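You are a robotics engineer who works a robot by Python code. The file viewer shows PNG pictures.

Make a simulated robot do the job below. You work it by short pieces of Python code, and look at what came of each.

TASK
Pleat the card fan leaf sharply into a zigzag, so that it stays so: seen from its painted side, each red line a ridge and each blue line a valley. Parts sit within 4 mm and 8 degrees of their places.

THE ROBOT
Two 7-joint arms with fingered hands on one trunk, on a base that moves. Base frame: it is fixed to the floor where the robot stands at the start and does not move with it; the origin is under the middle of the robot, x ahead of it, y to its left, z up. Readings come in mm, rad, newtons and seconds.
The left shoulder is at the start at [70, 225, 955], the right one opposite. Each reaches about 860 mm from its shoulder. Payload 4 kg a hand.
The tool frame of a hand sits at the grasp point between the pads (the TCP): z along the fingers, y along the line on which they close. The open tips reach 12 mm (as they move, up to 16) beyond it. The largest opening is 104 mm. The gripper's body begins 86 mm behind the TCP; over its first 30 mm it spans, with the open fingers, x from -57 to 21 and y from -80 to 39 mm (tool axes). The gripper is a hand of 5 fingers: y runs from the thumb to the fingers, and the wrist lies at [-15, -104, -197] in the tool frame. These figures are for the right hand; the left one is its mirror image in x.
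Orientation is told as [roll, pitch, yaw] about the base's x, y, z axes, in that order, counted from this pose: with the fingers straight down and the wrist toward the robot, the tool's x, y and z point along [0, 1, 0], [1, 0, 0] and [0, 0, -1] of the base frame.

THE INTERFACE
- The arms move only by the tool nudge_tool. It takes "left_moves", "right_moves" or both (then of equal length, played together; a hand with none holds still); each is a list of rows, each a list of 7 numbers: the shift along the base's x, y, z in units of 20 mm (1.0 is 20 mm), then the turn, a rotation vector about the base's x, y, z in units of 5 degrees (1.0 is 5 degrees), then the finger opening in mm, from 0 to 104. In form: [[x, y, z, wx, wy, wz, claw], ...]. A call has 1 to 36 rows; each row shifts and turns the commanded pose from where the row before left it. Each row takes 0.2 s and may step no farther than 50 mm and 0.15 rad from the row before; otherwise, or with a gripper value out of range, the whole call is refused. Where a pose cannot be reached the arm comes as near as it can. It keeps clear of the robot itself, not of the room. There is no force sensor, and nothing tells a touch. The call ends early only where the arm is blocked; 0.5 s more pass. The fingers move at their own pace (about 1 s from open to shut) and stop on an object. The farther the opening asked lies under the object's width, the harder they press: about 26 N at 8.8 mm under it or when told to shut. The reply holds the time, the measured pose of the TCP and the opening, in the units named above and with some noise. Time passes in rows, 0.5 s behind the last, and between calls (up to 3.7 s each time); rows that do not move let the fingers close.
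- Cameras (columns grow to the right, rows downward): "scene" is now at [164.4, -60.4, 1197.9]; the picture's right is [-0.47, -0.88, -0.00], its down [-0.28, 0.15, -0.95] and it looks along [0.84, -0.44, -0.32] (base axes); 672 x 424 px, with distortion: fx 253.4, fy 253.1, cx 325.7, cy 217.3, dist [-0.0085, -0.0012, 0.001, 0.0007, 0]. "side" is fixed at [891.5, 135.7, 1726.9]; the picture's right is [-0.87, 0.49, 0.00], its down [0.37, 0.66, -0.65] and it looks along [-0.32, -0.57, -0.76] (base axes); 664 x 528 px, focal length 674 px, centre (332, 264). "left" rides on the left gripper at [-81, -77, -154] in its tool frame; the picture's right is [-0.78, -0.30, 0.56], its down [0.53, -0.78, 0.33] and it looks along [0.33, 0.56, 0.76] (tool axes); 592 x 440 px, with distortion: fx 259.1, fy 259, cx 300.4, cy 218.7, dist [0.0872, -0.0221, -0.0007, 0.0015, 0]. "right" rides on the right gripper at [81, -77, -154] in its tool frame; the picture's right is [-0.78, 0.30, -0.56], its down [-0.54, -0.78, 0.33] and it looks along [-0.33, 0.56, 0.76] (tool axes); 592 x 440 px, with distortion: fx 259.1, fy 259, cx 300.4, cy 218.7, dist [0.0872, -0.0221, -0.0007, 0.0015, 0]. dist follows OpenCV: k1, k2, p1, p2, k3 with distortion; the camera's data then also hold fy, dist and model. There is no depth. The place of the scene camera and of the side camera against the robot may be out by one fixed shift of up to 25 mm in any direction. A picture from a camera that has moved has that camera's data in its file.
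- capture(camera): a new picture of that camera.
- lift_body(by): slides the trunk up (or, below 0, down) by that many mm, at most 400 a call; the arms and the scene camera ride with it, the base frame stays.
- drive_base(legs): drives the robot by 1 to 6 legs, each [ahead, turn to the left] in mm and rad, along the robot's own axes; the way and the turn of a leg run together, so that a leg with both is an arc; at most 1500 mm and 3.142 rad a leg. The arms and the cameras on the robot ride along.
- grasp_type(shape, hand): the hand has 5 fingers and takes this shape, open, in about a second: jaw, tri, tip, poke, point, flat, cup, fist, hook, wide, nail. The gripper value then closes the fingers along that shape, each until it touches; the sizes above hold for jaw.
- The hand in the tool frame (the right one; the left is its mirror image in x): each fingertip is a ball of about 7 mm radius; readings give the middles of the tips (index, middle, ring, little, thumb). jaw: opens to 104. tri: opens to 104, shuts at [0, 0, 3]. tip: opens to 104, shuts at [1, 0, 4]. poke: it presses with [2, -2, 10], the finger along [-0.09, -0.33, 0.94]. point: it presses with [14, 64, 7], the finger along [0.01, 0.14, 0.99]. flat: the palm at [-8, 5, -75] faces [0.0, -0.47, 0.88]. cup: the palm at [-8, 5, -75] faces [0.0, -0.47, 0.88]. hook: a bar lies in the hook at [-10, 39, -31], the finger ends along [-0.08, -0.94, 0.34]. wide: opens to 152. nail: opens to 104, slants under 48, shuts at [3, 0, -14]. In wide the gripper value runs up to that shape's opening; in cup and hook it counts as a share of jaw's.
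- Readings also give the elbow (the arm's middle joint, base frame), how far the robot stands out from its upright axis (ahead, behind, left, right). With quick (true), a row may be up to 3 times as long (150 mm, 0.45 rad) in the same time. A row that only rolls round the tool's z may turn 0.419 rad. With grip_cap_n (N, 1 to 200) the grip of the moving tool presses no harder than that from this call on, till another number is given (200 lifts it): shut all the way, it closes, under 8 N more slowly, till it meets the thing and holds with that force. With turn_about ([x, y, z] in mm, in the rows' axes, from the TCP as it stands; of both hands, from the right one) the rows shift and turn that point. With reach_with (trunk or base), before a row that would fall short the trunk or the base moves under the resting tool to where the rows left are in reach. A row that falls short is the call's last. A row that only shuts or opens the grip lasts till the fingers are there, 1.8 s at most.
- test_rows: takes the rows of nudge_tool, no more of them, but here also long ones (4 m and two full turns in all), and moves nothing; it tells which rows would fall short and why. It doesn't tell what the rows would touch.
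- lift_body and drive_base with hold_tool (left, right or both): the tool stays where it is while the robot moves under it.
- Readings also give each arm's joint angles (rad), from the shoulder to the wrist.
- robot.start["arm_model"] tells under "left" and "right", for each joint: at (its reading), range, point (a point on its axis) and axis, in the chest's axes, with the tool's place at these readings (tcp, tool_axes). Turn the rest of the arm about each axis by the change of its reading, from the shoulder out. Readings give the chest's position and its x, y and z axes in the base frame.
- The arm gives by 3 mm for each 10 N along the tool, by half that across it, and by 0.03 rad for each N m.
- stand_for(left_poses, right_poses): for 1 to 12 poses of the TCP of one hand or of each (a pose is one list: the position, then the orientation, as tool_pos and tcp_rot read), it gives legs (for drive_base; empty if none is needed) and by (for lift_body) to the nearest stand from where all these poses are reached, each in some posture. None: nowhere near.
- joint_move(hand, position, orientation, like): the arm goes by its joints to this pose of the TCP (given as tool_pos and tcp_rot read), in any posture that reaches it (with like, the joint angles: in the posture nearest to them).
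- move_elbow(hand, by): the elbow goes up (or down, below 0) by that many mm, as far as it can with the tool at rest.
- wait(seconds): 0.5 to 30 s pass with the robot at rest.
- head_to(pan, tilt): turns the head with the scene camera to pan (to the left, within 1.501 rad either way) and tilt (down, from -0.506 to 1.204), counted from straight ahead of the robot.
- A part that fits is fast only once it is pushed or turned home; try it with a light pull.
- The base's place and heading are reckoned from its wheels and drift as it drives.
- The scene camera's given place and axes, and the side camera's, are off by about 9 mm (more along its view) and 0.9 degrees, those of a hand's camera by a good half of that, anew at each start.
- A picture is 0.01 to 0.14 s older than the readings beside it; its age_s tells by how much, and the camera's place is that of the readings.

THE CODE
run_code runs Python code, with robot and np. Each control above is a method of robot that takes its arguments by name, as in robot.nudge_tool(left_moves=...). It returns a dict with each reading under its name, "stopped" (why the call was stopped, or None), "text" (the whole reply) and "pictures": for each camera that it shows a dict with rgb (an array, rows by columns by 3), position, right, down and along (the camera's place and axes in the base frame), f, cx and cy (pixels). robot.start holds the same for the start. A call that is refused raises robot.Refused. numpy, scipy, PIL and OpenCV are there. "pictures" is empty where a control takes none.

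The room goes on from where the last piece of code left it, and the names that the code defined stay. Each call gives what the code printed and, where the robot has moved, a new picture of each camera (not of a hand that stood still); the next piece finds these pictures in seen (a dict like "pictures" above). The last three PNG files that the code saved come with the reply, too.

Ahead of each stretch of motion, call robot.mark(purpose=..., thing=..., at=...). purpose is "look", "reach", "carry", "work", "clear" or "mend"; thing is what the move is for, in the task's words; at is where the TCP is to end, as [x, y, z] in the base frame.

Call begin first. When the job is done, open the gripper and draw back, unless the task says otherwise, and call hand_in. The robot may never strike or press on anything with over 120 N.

Request:
begin()

```text
The code runs in /workdir/runs/start0.
time_s: 0.0
left_tool_pos: [489.6, -69.5, 1183.0]
left_tcp_rot: [-0.002, 0.001, 0.001]
left_grip_width: 103.6
left_shape: jaw
left_fingertips: [[-5.8, 57.8, 2.8], [12.3, 59.6, 4.4], [29.0, 60.4, -0.4], [42.9, 57.1, -18.3], [0.4, -59.2, 1.6]]
left_joint angles: [2.402, -0.082, -1.347, 0.86, -1.564, 1.848, -2.178]
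left_elbow: [285.3, 179.3, 1199.3]
right_tool_pos: [427.2, -434.8, 1171.9]
right_tcp_rot: [0.0, -0.001, 0.0]
right_grip_width: 103.7
right_shape: jaw
right_fingertips: [[6.6, 57.6, 3.3], [-10.8, 58.8, 4.1], [-27.9, 58.9, 0.7], [-42.9, 57.6, -19.1], [-0.9, -59.5, 1.6]]
right_joint angles: [2.449, 1.051, -1.349, 1.295, 1.569, -2.011, 0.255]
right_elbow: [181.0, -502.0, 1096.5]
trunk travel left (down, up): [-450.0, 490.0]
robot x, y, heading: [-0.4, 0.7, -0.001]
stands out: [566.0, 270.0, 308.0, 569.0]
chest position: [-0.2, -0.4, 955.0]
chest axes: [[1.0, 0.0, -0.0002], [0.0, 1.0, 0.0002], [0.0002, -0.0002, 1.0]]
head pan, tilt: [-0.485, 0.325]
at 0 s; pictures: scene, right, left, side
```

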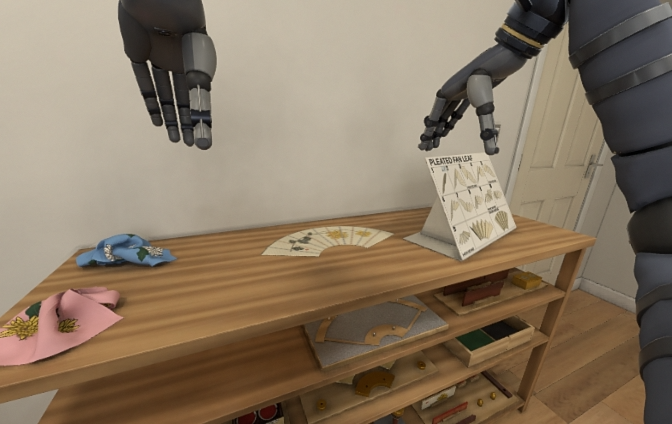

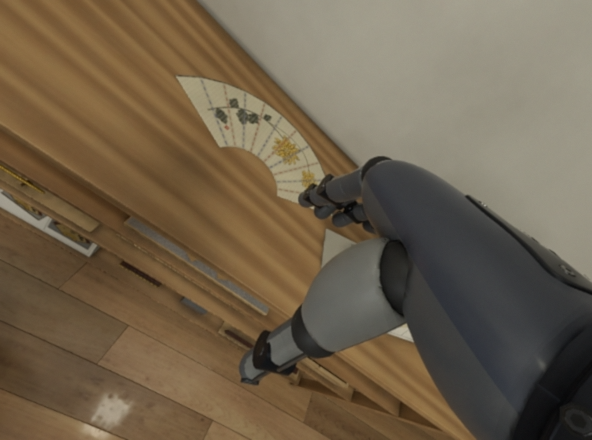

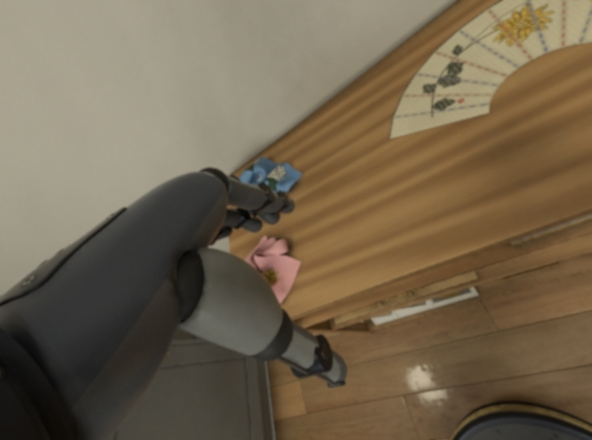

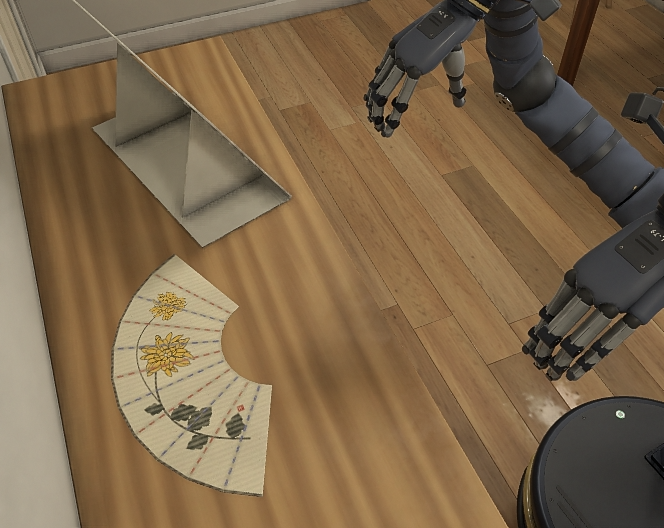

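```python
import cv2, os
from PIL import Image
print(robot.start.keys())
P=robot.start['pictures']
for k,v in P.items():
    print(k,{a:(b if a!='rgb' else b.shape) for a,b in v.items()})
def crop(p,box,s,name):
    im=Image.fromarray(p['rgb'] if isinstance(p,dict) else p).crop(box)
    im=im.resize((int(im.width*s),int(im.height*s)),Image.BICUBIC)
    im.save(name)
crop(P['scene'],(400,140,530,270),8,'a.png')
crop(P['side'],(90,240,300,510),4,'b.png')
crop(P['scene'],(250,200,410,280),7,'c.png')
print(robot.start['arm_model'])
print(os.getcwd())
```

```text
dict_keys(['stopped', 'text', 'time_s', 'left_tool_pos', 'left_tcp_rot', 'left_grip_width', 'left_shape', 'left_fingertips', 'left_joint angles', 'left_elbow', 'right_tool_pos', 'right_tcp_rot', 'right_grip_width', 'right_shape', 'right_fingertips', 'right_joint angles', 'right_elbow', 'trunk travel left (down, up)', 'robot x, y, heading', 'stands out', 'chest position', 'chest axes', 'head pan, tilt', 'pictures', 'arm_model'])
scene {'position': array([ 164.4,  -60.4, 1197.9]), 'right': array([-4.662e-01, -8.847e-01, -1.000e-04]), 'down': array([-0.2818,  0.1486, -0.9479]), 'along': array([ 0.8386, -0.4418, -0.3186]), 'f': 253.4, 'cx': 325.7, 'cy': 217.3, 'fy': 253.1, 'dist': array([-0.0085, -0.0012,  0.001 ,  0.0007,  0.    ]), 'model': 'radial', 'age_s': 0.041, 'rgb': (424, 672, 3)}
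right {'position': array([ 352. , -353.6, 1324.4]), 'right': array([ 0.2956, -0.7762,  0.557 ]), 'down': array([-0.7768, -0.5347, -0.3329]), 'along': array([ 0.5562, -0.3343, -0.7609]), 'f': 259.1, 'cx': 300.4, 'cy': 218.7, 'fy': 259.0, 'dist': array([ 0.0872, -0.0221, -0.0007,  0.0015,  0.    ]), 'model': 'radial', 'age_s': 0.037, 'rgb': (440, 592, 3)}
left {'position': array([ 413.3, -152.5, 1336.1]), 'right': array([-0.2956, -0.7763, -0.5567]), 'down': array([-0.7769,  0.5344, -0.3328]), 'along': array([ 0.5559,  0.3342, -0.7611]), 'f': 259.1, 'cx': 300.4, 'cy': 218.7, 'fy': 259.0, 'dist': array([ 0.0872, -0.0221, -0.0007,  0.0015,  0.    ]), 'model': 'radial', 'age_s': 0.035, 'rgb': (440, 592, 3)}
side {'position': array([ 891.5,  135.7, 1726.9]), 'right': array([-0.8743,  0.4854,  0.    ]), 'down': array([ 0.3687,  0.664 , -0.6505]), 'along': array([-0.3157, -0.5687, -0.7595]), 'f': 673.9, 'cx': 332.0, 'cy': 264.0, 'age_s': 0.035, 'rgb': (528, 664, 3)}
{'left': {'at': [2.40157, -0.08203, -1.34722, 0.85975, -1.56434, 1.84778, -2.178], 'range': [[-1.15192, 2.96706], [-0.40143, 2.56563], [-2.56563, 2.56563], [0.03491, 2.51327], [-2.86234, 2.86234], [-2.00713, 2.00713], [-3.00197, 3.00197]], 'point': [[69.9, 155.2, 0.0], [69.9, 225.2, 0.0], [136.4, 217.1, 72.9], [287.2, 178.8, 244.7], [327.4, 111.8, 309.2], [385.1, -54.6, 424.9], [418.2, -54.7, 381.0]], 'axis': [[0.0, -1.0, 0.0002], [-0.7386, 0.0001, 0.6742], [-0.6719, 0.0819, -0.7361], [0.7079, -0.221, -0.6708], [-0.2736, 0.7898, -0.549], [0.6557, 0.5707, 0.4942], [-0.602, 0.0002, 0.7985]], 'slides': [False, False, False, False, False, False, False], 'tcp': [489.6, -69.7, 227.7], 'tool_axes': [[0.0, 1.0, -0.0003], [1.0, 0.0, 0.0003], [0.0003, -0.0003, -1.0]]}, 'right': {'at': [2.44887, 1.05121, -1.34862, 1.29416, 1.56905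, -2.0101, 0.25534], 'range': [[-1.15192, 2.96706], [-0.40143, 2.56563], [-2.56563, 2.56563], [0.03491, 2.51327], [-2.86234, 2.86234], [-2.00713, 2.00713], [-3.00197, 3.00197]], 'point': [[69.9, -154.8, 0.1], [69.9, -224.8, 0.1], [101.2, -310.7, 38.0], [181.9, -501.5, 142.1], [230.0, -498.2, 231.1], [323.4, -449.9, 413.8], [356.5, -449.9, 369.8]], 'axis': [[0.0, -1.0, 0.0002], [0.7696, -0.0001, -0.6386], [0.317, -0.868, 0.3822], [-0.8728, -0.1093, 0.4756], [0.4435, 0.229, 0.8665], [0.2021, -0.9675, 0.1522], [0.6017, 0.0, -0.7987]], 'slides': [False, False, False, False, False, False, False], 'tcp': [427.9, -434.9, 216.5], 'tool_axes': [[-0.0004, 1.0, -0.0003], [1.0, 0.0004, -0.0001], [-0.0001, -0.0003, -1.0]]}}
/workdir/runs/start0
at 0 s; pictures: a.png, b.png, c.png
```

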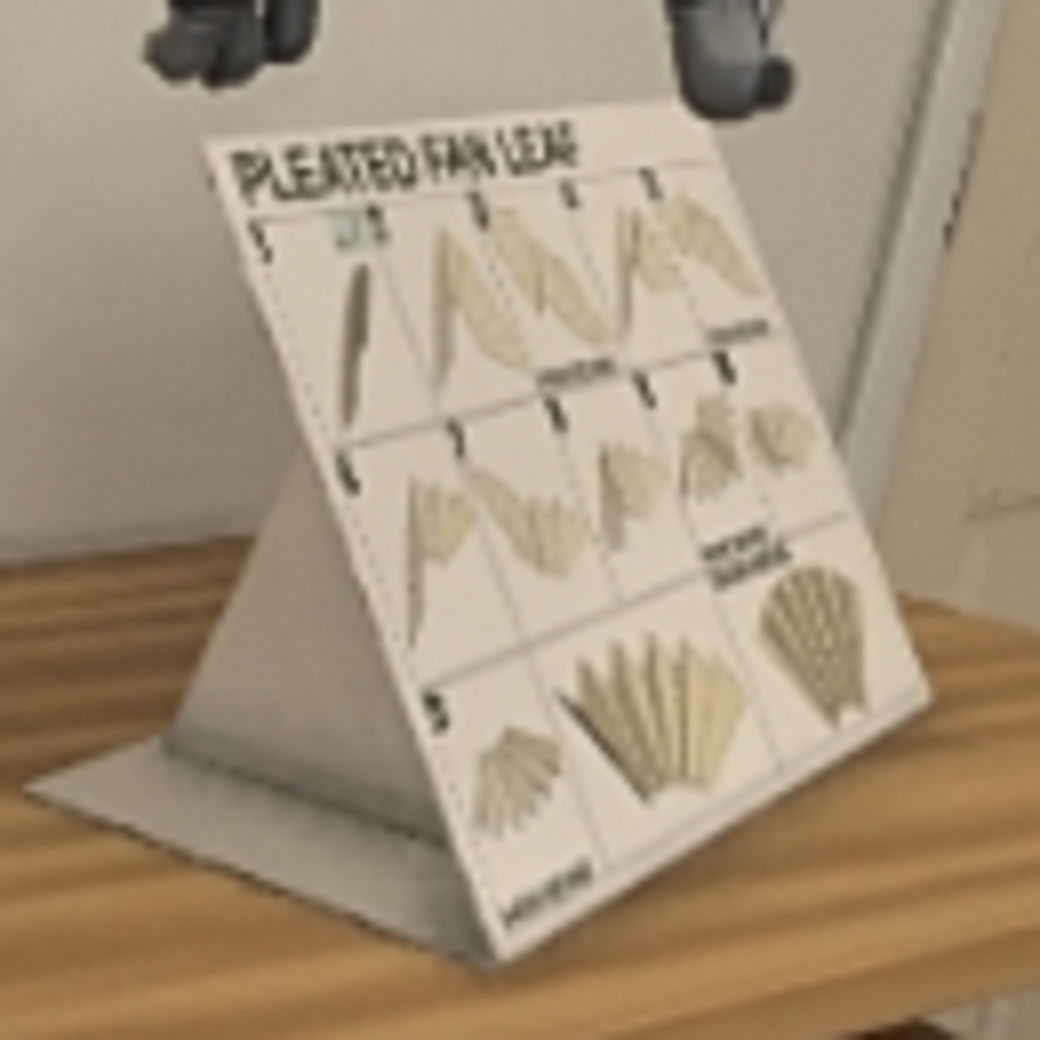

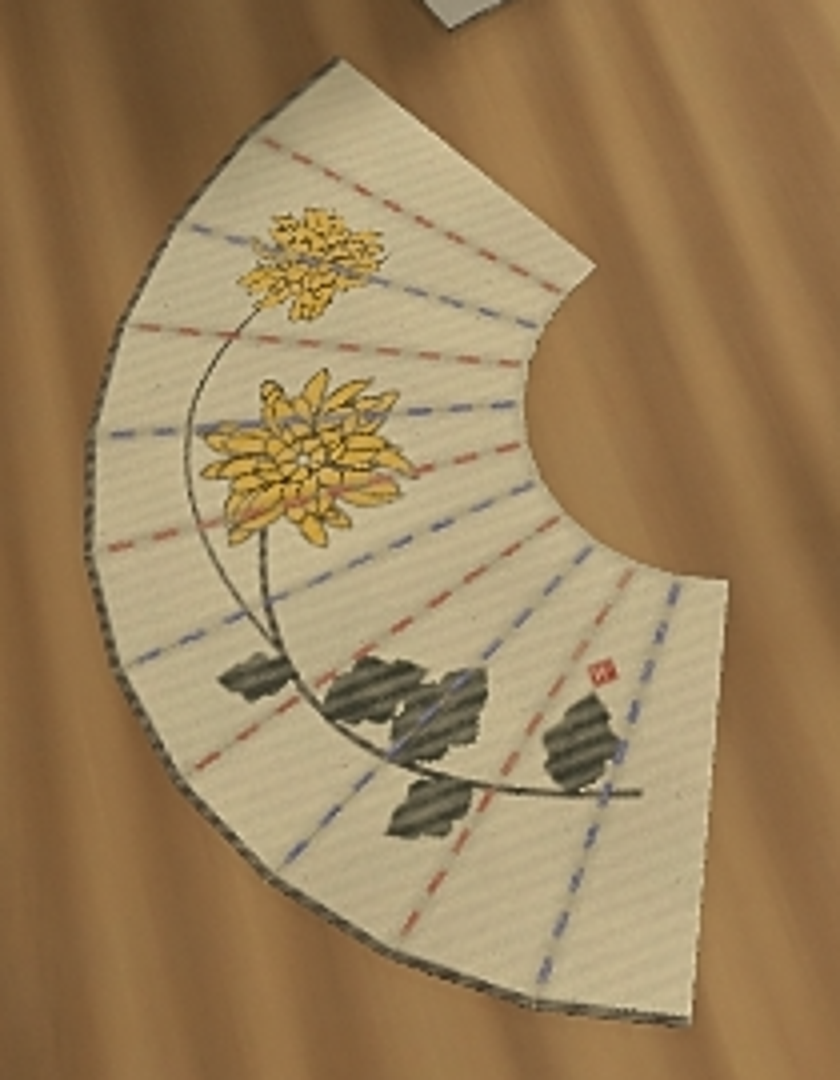

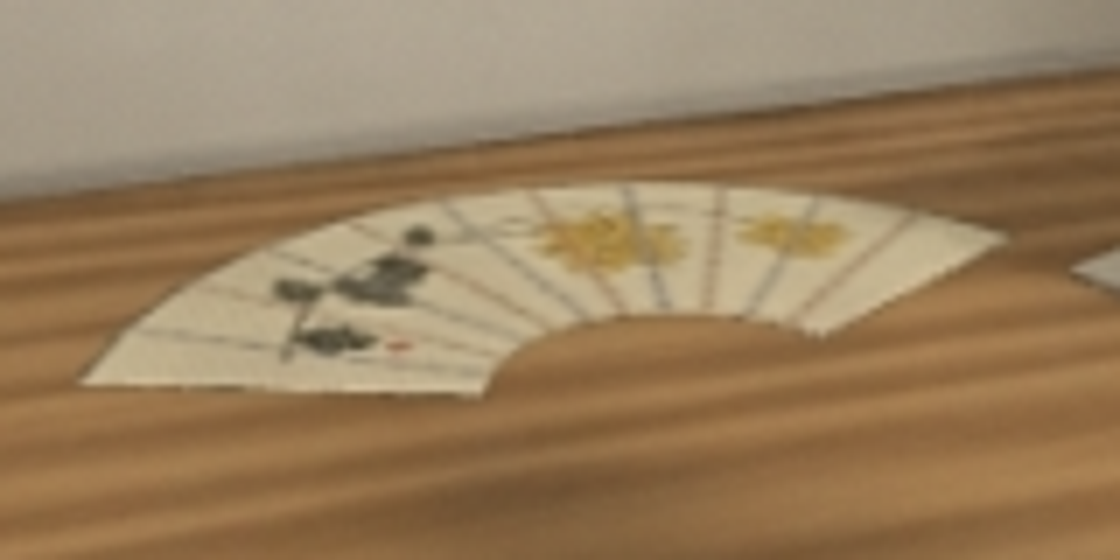

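```python
def avgcap(cam,n=8):
    acc=None
    for i in range(n):
        r=robot.capture(camera=cam)
        p=r['pictures'][cam]
        acc=p['rgb'].astype(float) if acc is None else acc+p['rgb']
    q=dict(p); q['rgb']=np.clip(acc/n+0.5,0,255).astype(np.uint8); q['time']=r.get('time_s')
    return q
A={c:avgcap(c,6) for c in ['scene','side','left','right']}
print([A[c]['time'] for c in A])
for c in A: Image.fromarray(A[c]['rgb']).save(f'{c}0.png')
crop(A['scene'],(415,145,525,265),9,'a.png')
crop(A['right'],(160,60,340,220),6,'b.png')
crop(A['left'],(380,0,592,150),5,'c.png')
```

```text
[None, None, None, None]
at 0 s; pictures: a.png, b.png, c.png
```

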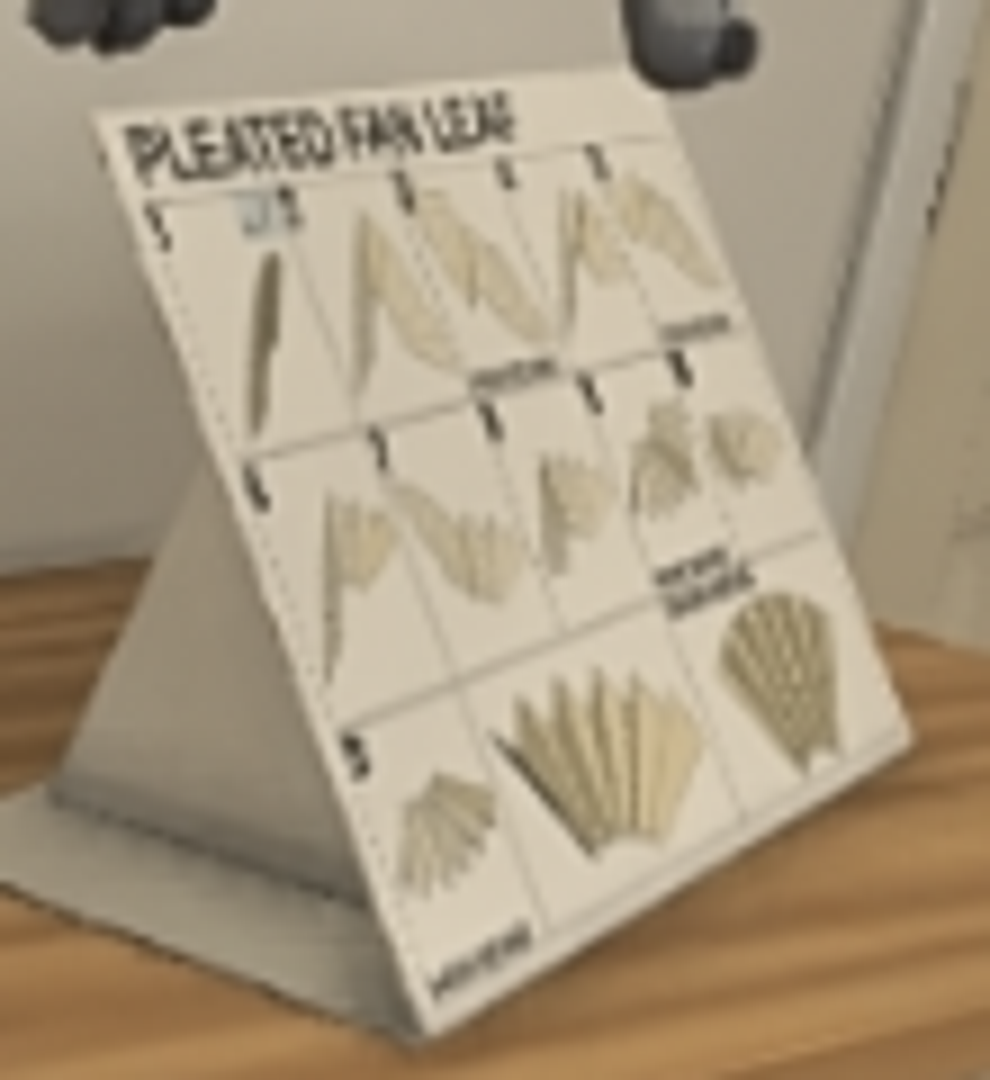

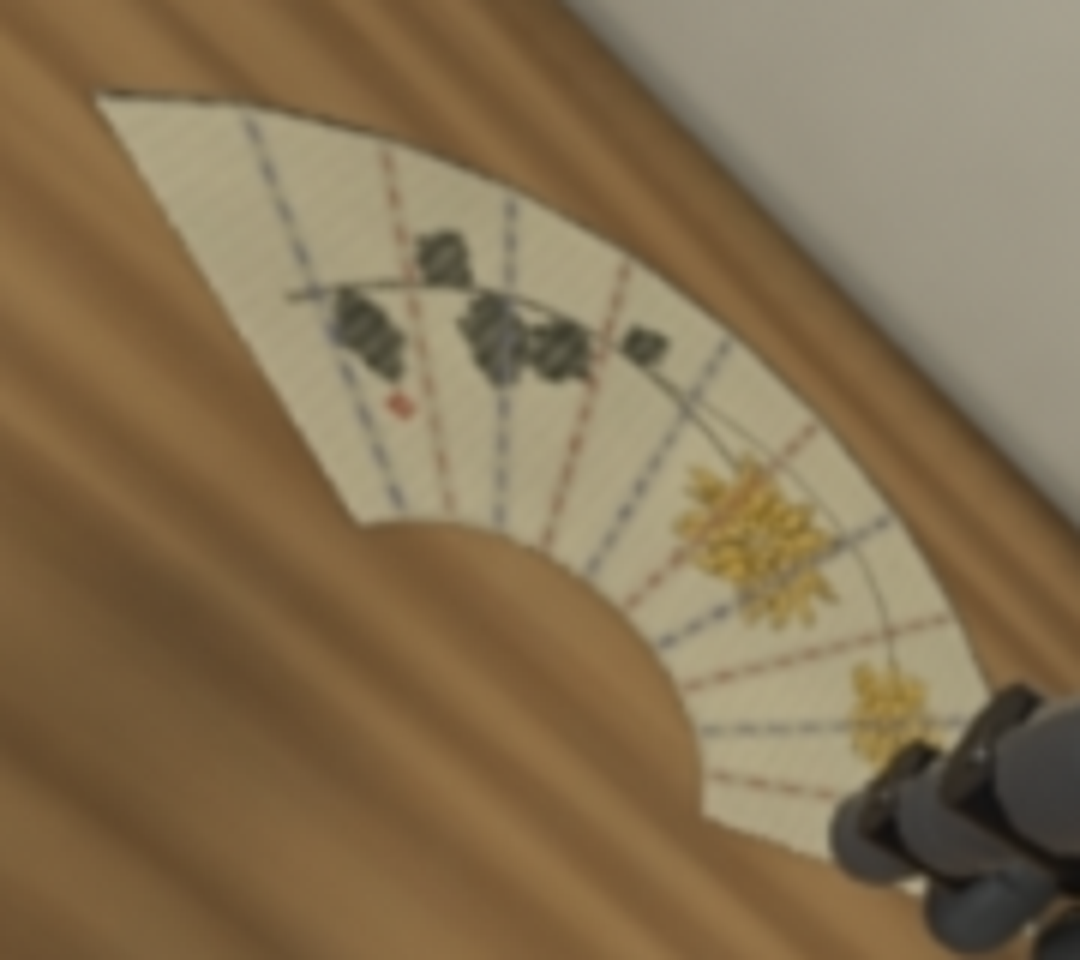

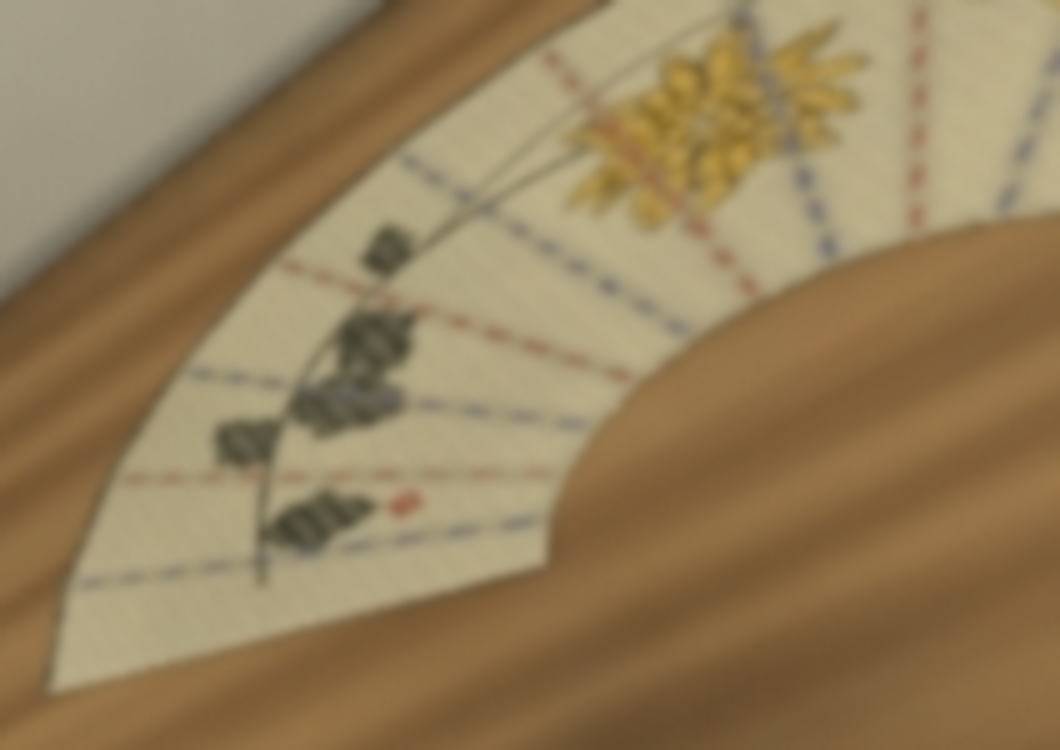

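```python
from scipy.optimize import least_squares
from scipy.spatial.transform import Rotation as Rot
def K_(p): return np.array([[p['f'],0,p['cx']],[0,p.get('fy',p['f']),p['cy']],[0,0,1.]])
def D_(p): return np.array(p.get('dist',np.zeros(5)),float)
def Rm(p):
    M=np.array([p['right'],p['down'],p['along']],float)
    u,s,vt=np.linalg.svd(M); return u@vt
def ray(p,u,v):
    n=cv2.undistortPoints(np.array([[[u,v]]],float),K_(p),D_(p))[0,0]
    d=Rm(p).T@np.array([n[0],n[1],1.]); return np.array(p['position'],float),d/np.linalg.norm(d)
def proj(p,X):
    X=np.atleast_2d(np.array(X,float)); c=(X-p['position'])@Rm(p).T
    return cv2.projectPoints(c,np.zeros(3),np.zeros(3),K_(p),D_(p))[0][:,0]
def onz(p,u,v,z):
    o,d=ray(p,u,v); return o+d*(z-o[2])/d[2]
def tri(obs):
    Am=np.zeros((3,3));b=np.zeros(3);rs=[]
    for p,u,v in obs:
        o,d=ray(p,u,v);M=np.eye(3)-np.outer(d,d);Am+=M;b+=M@o;rs.append((o,d))
    X=np.linalg.solve(Am,b)
    return X,[round(float(np.linalg.norm(np.cross(X-o,d))),1) for o,d in rs]
def c2(box,s,x,y): return (box[0]+(x+.5)/s-.5,box[1]+(y+.5)/s-.5)
obs={
'LO':{'side':c2((90,240),4,692,1025),'scene':c2((250,200),7,78,385),'right':c2((160,60),6,95,92),'left':c2((380,0),5,47,696)},
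'LI':{'side':c2((90,240),4,728,580),'scene':c2((250,200),7,484,397),'right':c2((160,60),6,358,527),'left':c2((380,0),5,549,567)},
'RI':{'side':c2((90,240),4,597,266),'scene':c2((250,200),7,820,337),'right':c2((160,60),6,702,817)},
'RO':{'side':c2((90,240),4,338,57),'scene':c2((250,200),7,1012,238)}}
for k,o in obs.items():
    print(k,tri([(A[c],*uv) for c,uv in o.items()]))
    if 'left' in o: print('   hands',tri([(A[c],*o[c]) for c in ['left','right']]))
for z in [960,970,980,990,1000]:
    print(z)
    for k,o in obs.items():
        print('  ',k,{c:onz(A[c],*uv,z)[:2].round(0).tolist() for c,uv in o.items()})
```

```text
LO (array([ 798.5931403 , -195.83156669,  876.67497025]), [9.3, 4.2, 9.2, 9.2])
   hands (array([ 766.5573619 , -197.60462537,  904.71363777]), [0.7, 0.7])
LI (array([ 717.46049742, -335.23060501,  875.53697477]), [11.0, 5.2, 9.9, 9.3])
   hands (array([ 690.98855582, -328.18337211,  902.07703675]), [0.4, 0.4])
RI (array([ 705.91829524, -485.23239403,  874.70304472]), [10.3, 3.1, 10.3])
RO (array([ 761.55274745, -643.32246834,  874.7902901 ]), [6.1, 6.1])
960
   LO {'side': [814.0, -169.0], 'scene': [640.0, -161.0], 'right': [713.0, -218.0], 'left': [721.0, -192.0]}
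   LI {'side': [741.0, -296.0], 'scene': [578.0, -262.0], 'right': [644.0, -332.0], 'left': [654.0, -305.0]}
   RI {'side': [727.0, -434.0], 'scene': [566.0, -372.0], 'right': [630.0, -454.0]}
   RO {'side': [772.0, -573.0], 'scene': [600.0, -481.0]}
970
   LO {'side': [815.0, -165.0], 'scene': [620.0, -156.0], 'right': [703.0, -222.0], 'left': [712.0, -191.0]}
   LI {'side': [743.0, -291.0], 'scene': [561.0, -254.0], 'right': [636.0, -332.0], 'left': [648.0, -301.0]}
   RI {'side': [729.0, -426.0], 'scene': [549.0, -359.0], 'right': [623.0, -451.0]}
   RO {'side': [774.0, -563.0], 'scene': [582.0, -464.0]}
980
   LO {'side': [816.0, -161.0], 'scene': [600.0, -152.0], 'right': [693.0, -226.0], 'left': [704.0, -190.0]}
   LI {'side': [745.0, -285.0], 'scene': [543.0, -245.0], 'right': [628.0, -333.0], 'left': [641.0, -297.0]}
   RI {'side': [731.0, -419.0], 'scene': [532.0, -346.0], 'right': [615.0, -449.0]}
   RO {'side': [775.0, -554.0], 'scene': [563.0, -446.0]}
990
   LO {'side': [817.0, -157.0], 'scene': [580.0, -148.0], 'right': [683.0, -229.0], 'left': [696.0, -189.0]}
   LI {'side': [747.0, -279.0], 'scene': [526.0, -237.0], 'right': [620.0, -333.0], 'left': [635.0, -293.0]}
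   RI {'side': [733.0, -412.0], 'scene': [515.0, -333.0], 'right': [607.0, -446.0]}
   RO {'side': [777.0, -545.0], 'scene': [545.0, -428.0]}
1000
   LO {'side': [818.0, -153.0], 'scene': [560.0, -144.0], 'right': [673.0, -233.0], 'left': [688.0, -187.0]}
   LI {'side': [749.0, -274.0], 'scene': [509.0, -228.0], 'right': [612.0, -334.0], 'left': [629.0, -289.0]}
   RI {'side': [735.0, -404.0], 'scene': [498.0, -320.0], 'right': [600.0, -443.0]}
   RO {'side': [779.0, -536.0], 'scene': [527.0, -410.0]}
at 0 s; pictures: none, as the robot has not moved
```

```python
from PIL import ImageDraw
R0=np.array([[0,1,0],[1,0,0],[0,0,-1.]]).T
def rotm(rpy): return Rot.from_euler('xyz',rpy).as_matrix()@R0
def tips(r,h):
    return np.array(r[h+'_tool_pos'])+np.array(r[h+'_fingertips'])@rotm(r[h+'_tcp_rot']).T
def over(p,box,s,name,pts=(),lines=(),col='red'):
    im=Image.fromarray(p['rgb']).crop(box)
    im=im.resize((int(im.width*s),int(im.height*s)),Image.BICUBIC)
    d=ImageDraw.Draw(im)
    f=lambda uv:((uv[0]+.5-box[0])*s,(uv[1]+.5-box[1])*s)
    if len(pts):
        for i,uv in enumerate(proj(p,pts)):
            x,y=f(uv); d.ellipse([x-3,y-3,x+3,y+3],outline=col); d.text((x+4,y),str(i),fill='yellow')
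    for L in lines:
        d.line([f(uv) for uv in proj(p,L)],fill='cyan')
    im.save(name); return im
T=np.vstack([tips(robot.start,'left'),tips(robot.start,'right')])
over(A['side'],(340,0,664,400),3,'a.png',T)
over(A['scene'],(100,40,540,180),3,'b.png',T)
crop(A['scene'],(0,150,672,424),2,'c.png')
```

```text
at 0 s; pictures: a.png, b.png, c.png
```

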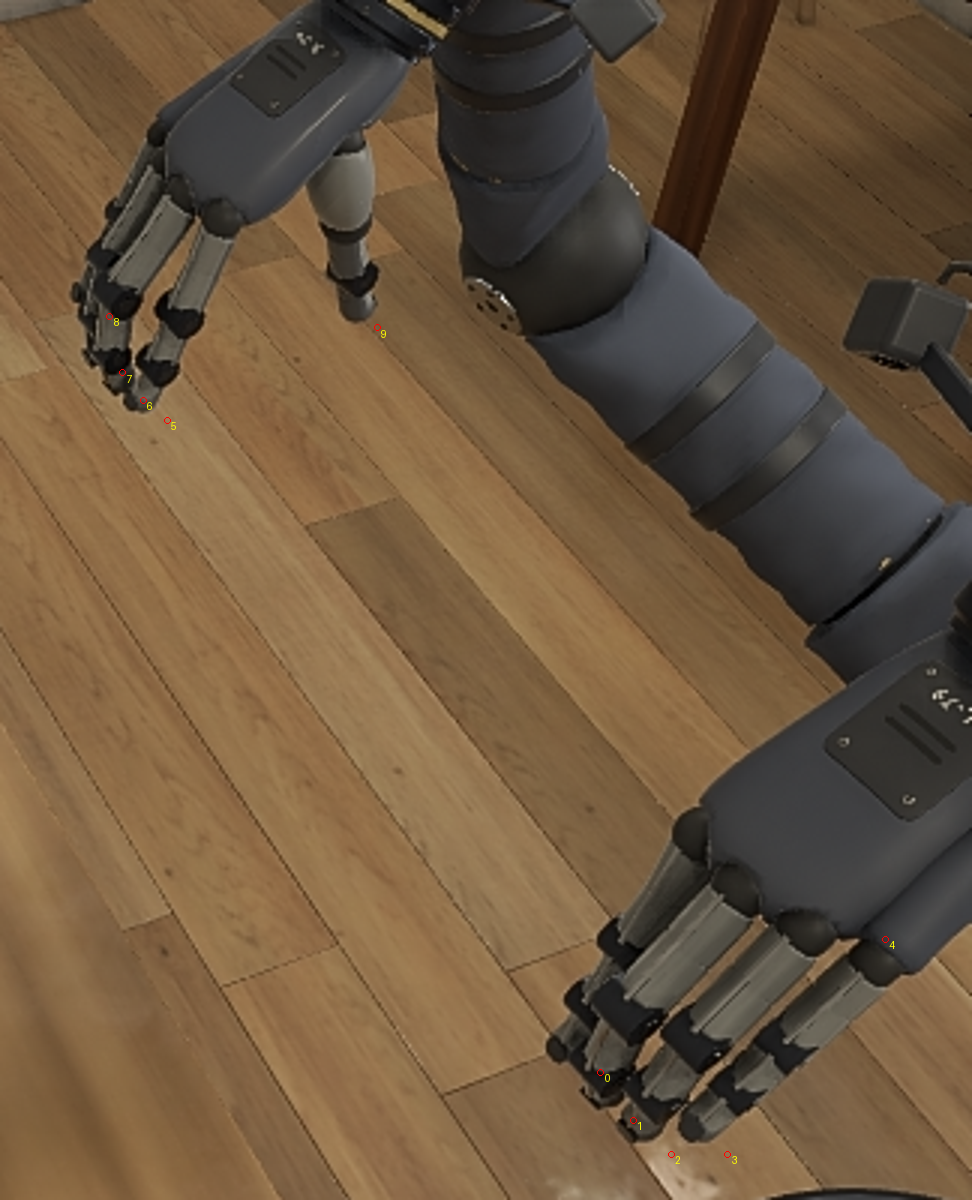

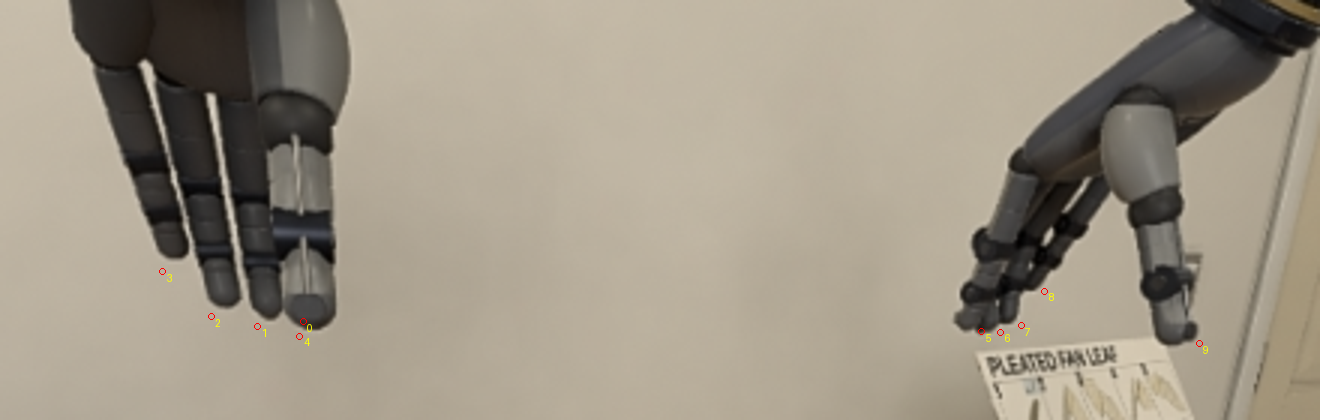

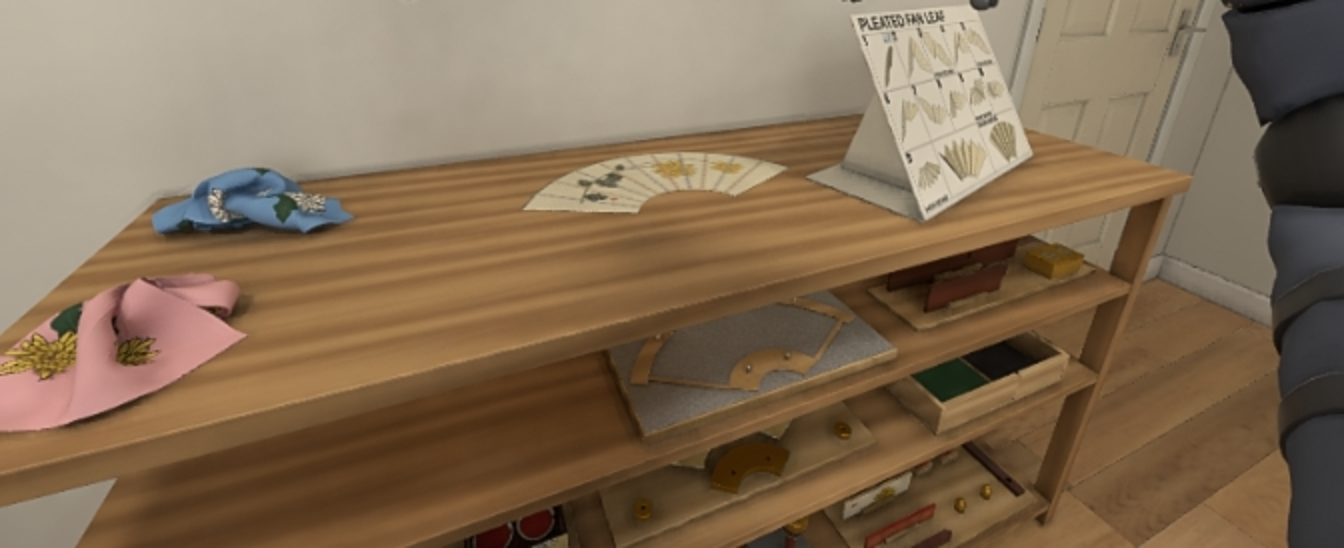

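```python
over(A['right'],(220,150,400,400),4,'a.png',tips(robot.start,'right'))
over(A['left'],(200,150,380,400),4,'b.png',tips(robot.start,'left'))
crop(A['side'],(0,0,400,300),3,'c.png')
```

```text
at 0 s; pictures: a.png, b.png, c.png
```

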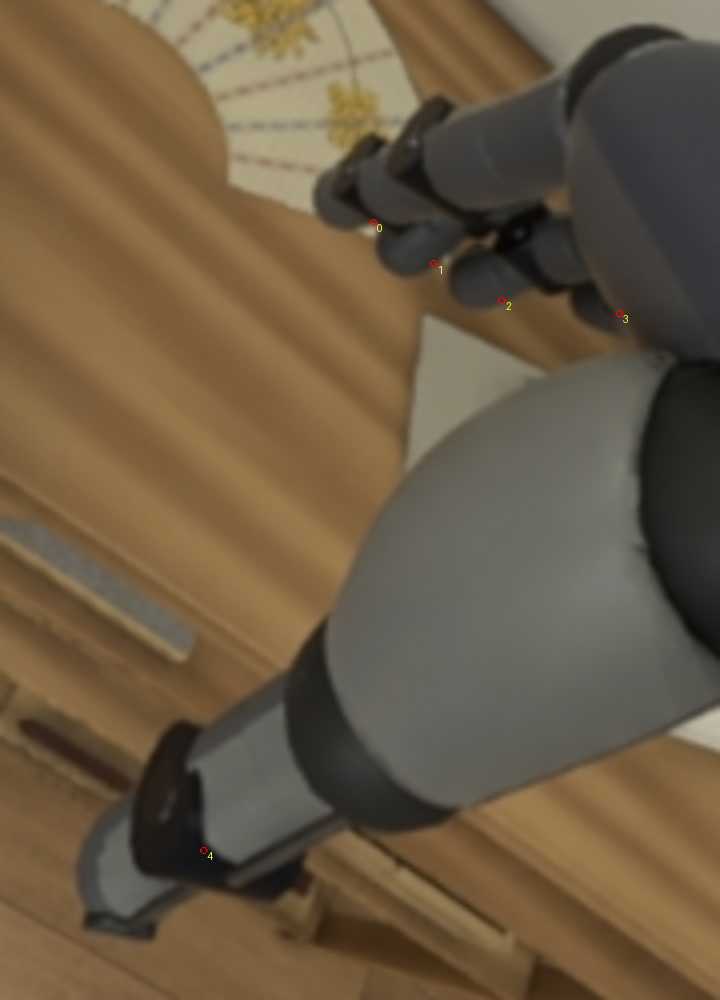

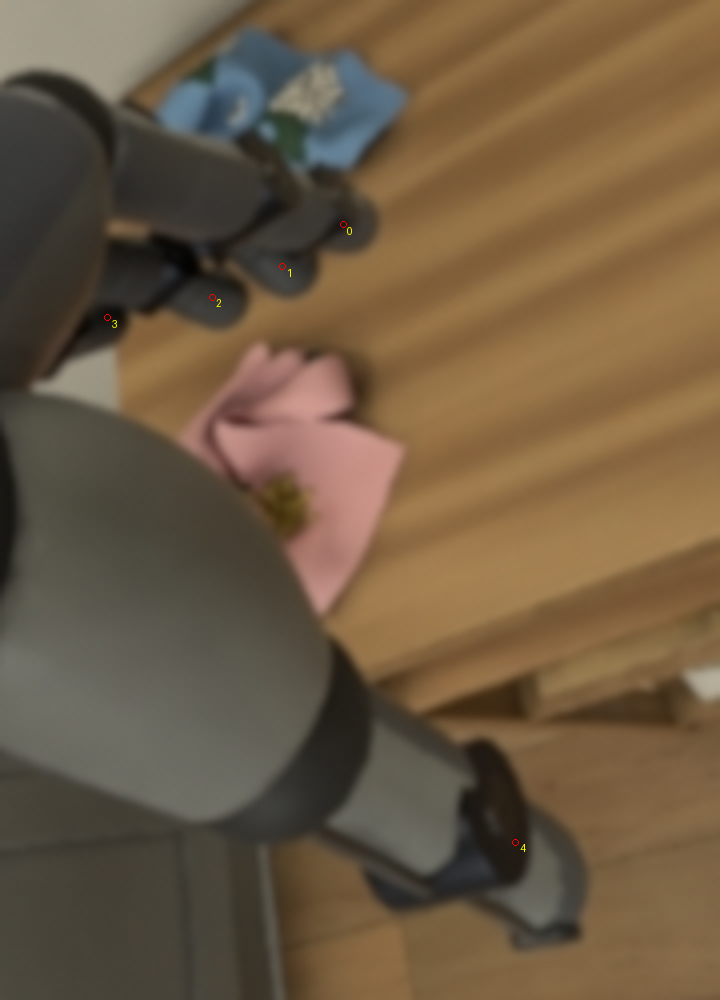

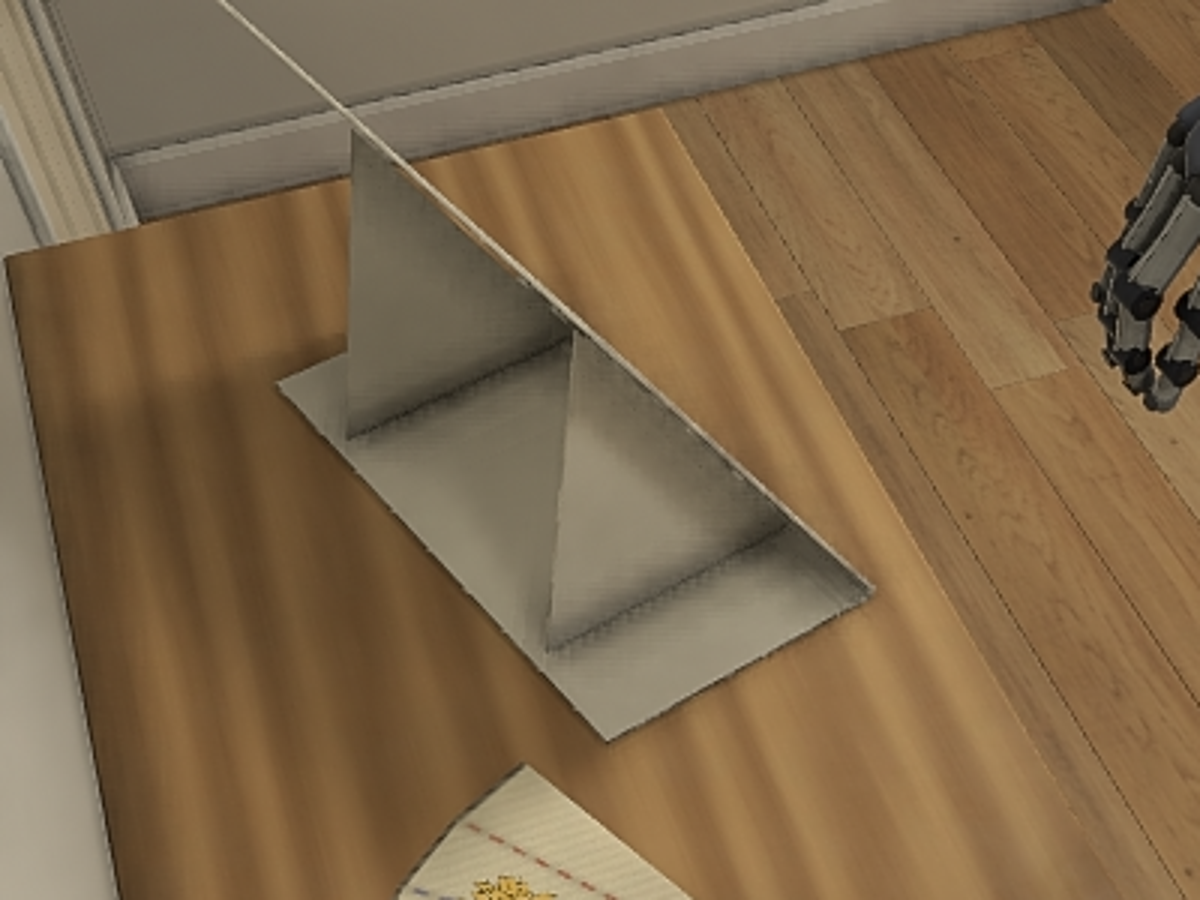

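```python
obs['seal']={'side':c2((90,240),4,602,672),'scene':c2((250,200),7,399,346),'right':c2((160,60),6,400,405),'left':c2((380,0),5,405,504)}
obs['stem']={'side':c2((90,240),4,640,793),'right':c2((160,60),6,288,298),'left':c2((380,0),5,261,585)}
obs['flower']={'side':c2((90,240),4,303,460),'left':c2((380,0),5,703,127)}
obs['cardA']={'side':c2((0,0),3,608,741),'scene':c2((400,140),8,22,792),'right':c2((220,150),4,424,314)}
obs['cardB']={'side':c2((0,0),3,873,598),'scene':c2((400,140),8,495,970)}
obs['tabFR']={'side':c2((0,0),3,663,108),'scene':c2((0,150),2,1192,178)}
obs['pink']={'left':c2((200,150),4,406,449),'scene':c2((0,150),2,247,337)}
TL=tips(robot.start,'left');TR=tips(robot.start,'right')
known=[('side',TR[4],c2((340,0),3,357,305)),('side',TR[0],c2((340,0),3,142,396)),('side',TL[3],c2((340,0),3,700,1123)),('side',TL[2],c2((340,0),3,645,1122)),
('scene',TL[3],c2((100,40),3,171,241)),('scene',TL[2],c2((100,40),3,223,289)),('scene',TL[1],c2((100,40),3,265,302)),('scene',TL[4],c2((100,40),3,310,305)),('scene',TR[0],c2((100,40),3,968,316)),('scene',TR[4],c2((100,40),3,1172,325)),
('right',TR[0],c2((220,150),4,342,198)),('right',TR[1],c2((220,150),4,406,246)),('right',TR[2],c2((220,150),4,477,280)),('right',TR[4],c2((220,150),4,122,872)),
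('left',TL[0],c2((200,150),4,350,222)),('left',TL[1],c2((200,150),4,289,268)),('left',TL[2],c2((200,150),4,219,299)),('left',TL[4],c2((200,150),4,545,878))]
cams=['side','scene','right','left']
def corr(p,c):
    # c: shift(3) and rotvec(3) in the camera's own axes
    q=dict(p);M=Rm(p);q['position']=np.array(p['position'])+M.T@c[:3]
    M2=Rot.from_rotvec(c[3:6]).as_matrix().T@M
    q['right'],q['down'],q['along']=M2;return q
names=list(obs)
def res(x):
    C={c:corr(A[c],x[6*i:6*i+6]) for i,c in enumerate(cams)};z=x[24];r=[]
    for j,n in enumerate(names):
        X=np.r_[x[25+2*j:27+2*j],z+(3 if n=='pink' else 0)]
        for c,uv in obs[n].items(): r+=list((proj(C[c],X)[0]-uv)/(0.5 if n!='pink' else 2))
    for c,X,uv in known: r+=list((proj(C[c],X)[0]-uv)/(2 if c in('side','left','right') else 1.2))
    for i,c in enumerate(cams):
        s=(14,.012) if i<2 else (4,.007)
        r+=list(x[6*i:6*i+3]/s[0])+list(x[6*i+3:6*i+6]/s[1])
    return np.array(r)
x0=np.r_[np.zeros(24),890,np.concatenate([onz(A['scene'] if 'scene' in obs[n] else A['side'],*(obs[n]['scene'] if 'scene' in obs[n] else obs[n]['side']),890)[:2] for n in names])]
s=least_squares(res,x0,x_scale='jac');x=s.x
cov=np.linalg.inv(s.jac.T@s.jac)
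print(s.cost,'z',x[24],np.sqrt(cov[24,24]))
CC={c:x[6*i:6*i+6] for i,c in enumerate(cams)}
for c in cams: print(c,CC[c][:3].round(1),np.degrees(CC[c][3:]).round(2))
PT={n:x[25+2*j:27+2*j] for j,n in enumerate(names)}
for n in names: print(n,PT[n].round(1))
print(res(x).round(1))
ZT=x[24]
C={c:corr(A[c],CC[c]) for c in cams}
for nm,c,uv in [('backR','side',c2((0,0),3,6,258)),('back2','side',c2((0,0),3,118,897)),('back3','side',(80,527)),('front','side',(516,527)),('front2','side',c2((0,0),3,1050,750)),('frontL','scene',c2((0,150),2,0,470)),('backL','scene',c2((0,150),2,157,199))]:
    print(nm,onz(C[c],*uv,ZT).round(0))
```

```text
22.905307742771768 z 860.8531104333782 2.615121888067915
side [ 3.3  3.4 -1.6] [-0.4   0.32  0.2 ]
scene [  1.7  12.9 -11.7] [-0.01  0.28 -0.5 ]
right [ 8.3  1.9 10.4] [-0.48 -0.25 -0.29]
left [-2.3 -1.1  7.1] [-0.19 -0.1   0.09]
LO [ 803.  -195.8]
LI [ 719.8 -337.7]
RI [ 703.  -491.1]
RO [ 753.6 -645.8]
seal [ 776.  -325.7]
stem [ 783.7 -277.1]
flower [ 837.1 -462.4]
cardA [ 706.1 -637.5]
cardB [ 519.1 -669. ]
tabFR [  413.7 -1235. ]
pink [659.6  94.4]
[-0.4 -0.8 -0.6 -0.2 -0.9  0.2 -0.5 -0.4  0.5 -0.4 -0.1 -0.2  0.2 -0.3
 -0.3 -0.3  0.1  0.1  0.3  0.2  0.2 -0.3 -0.   0.4  0.6 -0.3 -0.1  0.5
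 -0.1  0.3  0.6  0.2  0.4  0.4 -0.2  0.4  0.1 -0.1  0.6  0.4  0.1 -0.2
 -0.2 -0.1 -0.6  0.7  0.5  0.4 -0.5  0.9  0.1 -1.2 -1.2  0.9  0.2  0.3
  0.2 -1.3  0.1  0.4 -0.  -0.5 -0.1 -0.1  0.7  0.2  0.3  0.1  0.2  0.4
  1.   1.1 -0.7  0.1  0.  -0.4 -0.1 -1.1  0.1  0.5  0.7  0.5 -0.5  0.4
 -0.4 -0.1 -0.3  0.5  1.5 -0.8  0.4  0.3  0.3  0.  -0.1  0.1 -0.6 -0.5
  0.2  0.2 -0.1 -0.6  0.5  0.3  0.1  0.9 -0.8 -0.   0.4 -0.7  2.1  0.5
  2.6 -1.2 -0.6 -0.7 -0.6 -0.3  1.8 -0.5 -0.2  0.2]
backR [  905. -1284.   861.]
back2 [ 977. -662.  861.]
back3 [1021. -272.  861.]
front [541.  -2. 861.]
front2 [ 488. -508.  861.]
frontL [576. 221. 861.]
backL [1075.  271.  861.]
at 0 s; pictures: none, as the robot has not moved
```

```python
TH=-0.1030
U=np.array([np.cos(TH),np.sin(TH),0]);V=np.array([-np.sin(TH),np.cos(TH),0]);Z=np.array([0,0,1.])
SH=np.array([U,V,Z]).T   # shelf -> base
def s2b(p): return np.array(p,float)@SH.T
def b2s(p): return np.array(p,float)@SH
print('leg',b2s(onz(C['side'],568,85,0)), b2s(onz(C['side'],609,6,0)))
print('card base',[b2s(onz(C['side'],*c2((0,0),3,*uv),ZT)).round(0) for uv in [(608,741),(873,598),(277,383)]])
cb=onz(C['side'],*c2((0,0),3,873,598),ZT); ca=onz(C['side'],*c2((0,0),3,608,741),ZT)
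br=onz(C['scene'],*c2((400,140),8,932,697),ZT);print('br',b2s(br))
e=(br-cb)/np.linalg.norm(br-cb)
o,d=ray(C['scene'],*c2((400,140),8,203,137)); t=np.dot(cb-o,e)/np.dot(d,e); tl=o+t*d; print('tl',b2s(tl),'tr',b2s(tl+br-cb))
CARD=np.array([cb,br,tl+br-cb,tl])
for n in ['LO','LI','RI','RO','pink']: print(n,b2s(np.r_[PT[n],ZT]).round(1))
AM=robot.start['arm_model']
def fk(h,q,allp=False):
    m=AM[h];R=np.eye(3);t=np.zeros(3);pts=[];axs=[]
    for i in range(7):
        a=np.array(m['axis'][i]);a=a/np.linalg.norm(a);p=np.array(m['point'][i])
        pts.append(R@p+t);axs.append(R@a)
        Ri=Rot.from_rotvec(a*(q[i]-m['at'][i])).as_matrix()
        t=R@(p-Ri@p)+t;R=R@Ri
    P=R@np.array(m['tcp'])+t;O=R@np.array(m['tool_axes']).T
    return (P,O,np.array(pts),np.array(axs)) if allp else (P,O)
def ik(h,P,O,q0,it=80,center=0.0):
    q=np.array(q0,float);rg=np.array(AM[h]['range']);mid=rg.mean(1);hw=(rg[:,1]-rg[:,0])/2
    for k in range(it):
        p,o,pts,axs=fk(h,q,True)
        e=np.r_[(P-p)/300,Rot.from_matrix(O@o.T).as_rotvec()]
        J=np.vstack([np.cross(axs,p-pts).T/300,axs.T])
        Ji=J.T@np.linalg.inv(J@J.T+1e-3*np.eye(6))
        dq=Ji@e
        if center and k<it-15: dq+=(np.eye(7)-Ji@J)@(-center*((q-mid)/hw)**5)
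        n=np.abs(dq).max()
        if n>0.3:dq*=0.3/n
        q=np.clip(q+dq,rg[:,0],rg[:,1])
        if np.linalg.norm(e)<1e-4 and not center:break
    p,o=fk(h,q)
    return q,np.linalg.norm(P-p),np.linalg.norm(Rot.from_matrix(O@o.T).as_rotvec()),np.min(np.minimum(q-rg[:,0],rg[:,1]-q))
print(fk('left',robot.start['left_joint angles']))
```

```text
leg [-1053.84905076 -1627.84156373     0.        ] [-1641.73964459 -2094.28023604     0.        ]
card base [array([ 767., -562.,  861.]), array([ 586., -611.,  861.]), array([ 880., -963.,  861.])]
br [  709.84627184 -1038.70883959   860.85311043]
tl [ 724.98830394 -570.35241807 1127.4382781 ] tr [ 849.05113912 -998.35860383 1127.4382781 ]
LO [ 818.9 -112.2  860.9]
LI [ 750.7 -261.9  860.9]
RI [ 749.8 -416.2  860.9]
RO [ 816.  -564.9  860.9]
pink [646.4 161.7 860.9]
(array([489.344762  , -69.74968248, 227.84819645]), array([[ 3.87288583e-04,  9.99999900e-01,  3.73083779e-04],
       [ 9.99999941e-01, -3.87288418e-04, -2.41717411e-04],
       [-2.41572908e-04,  3.73177360e-04, -9.99999991e-01]]))
at 0 s; pictures: none, as the robot has not moved
```

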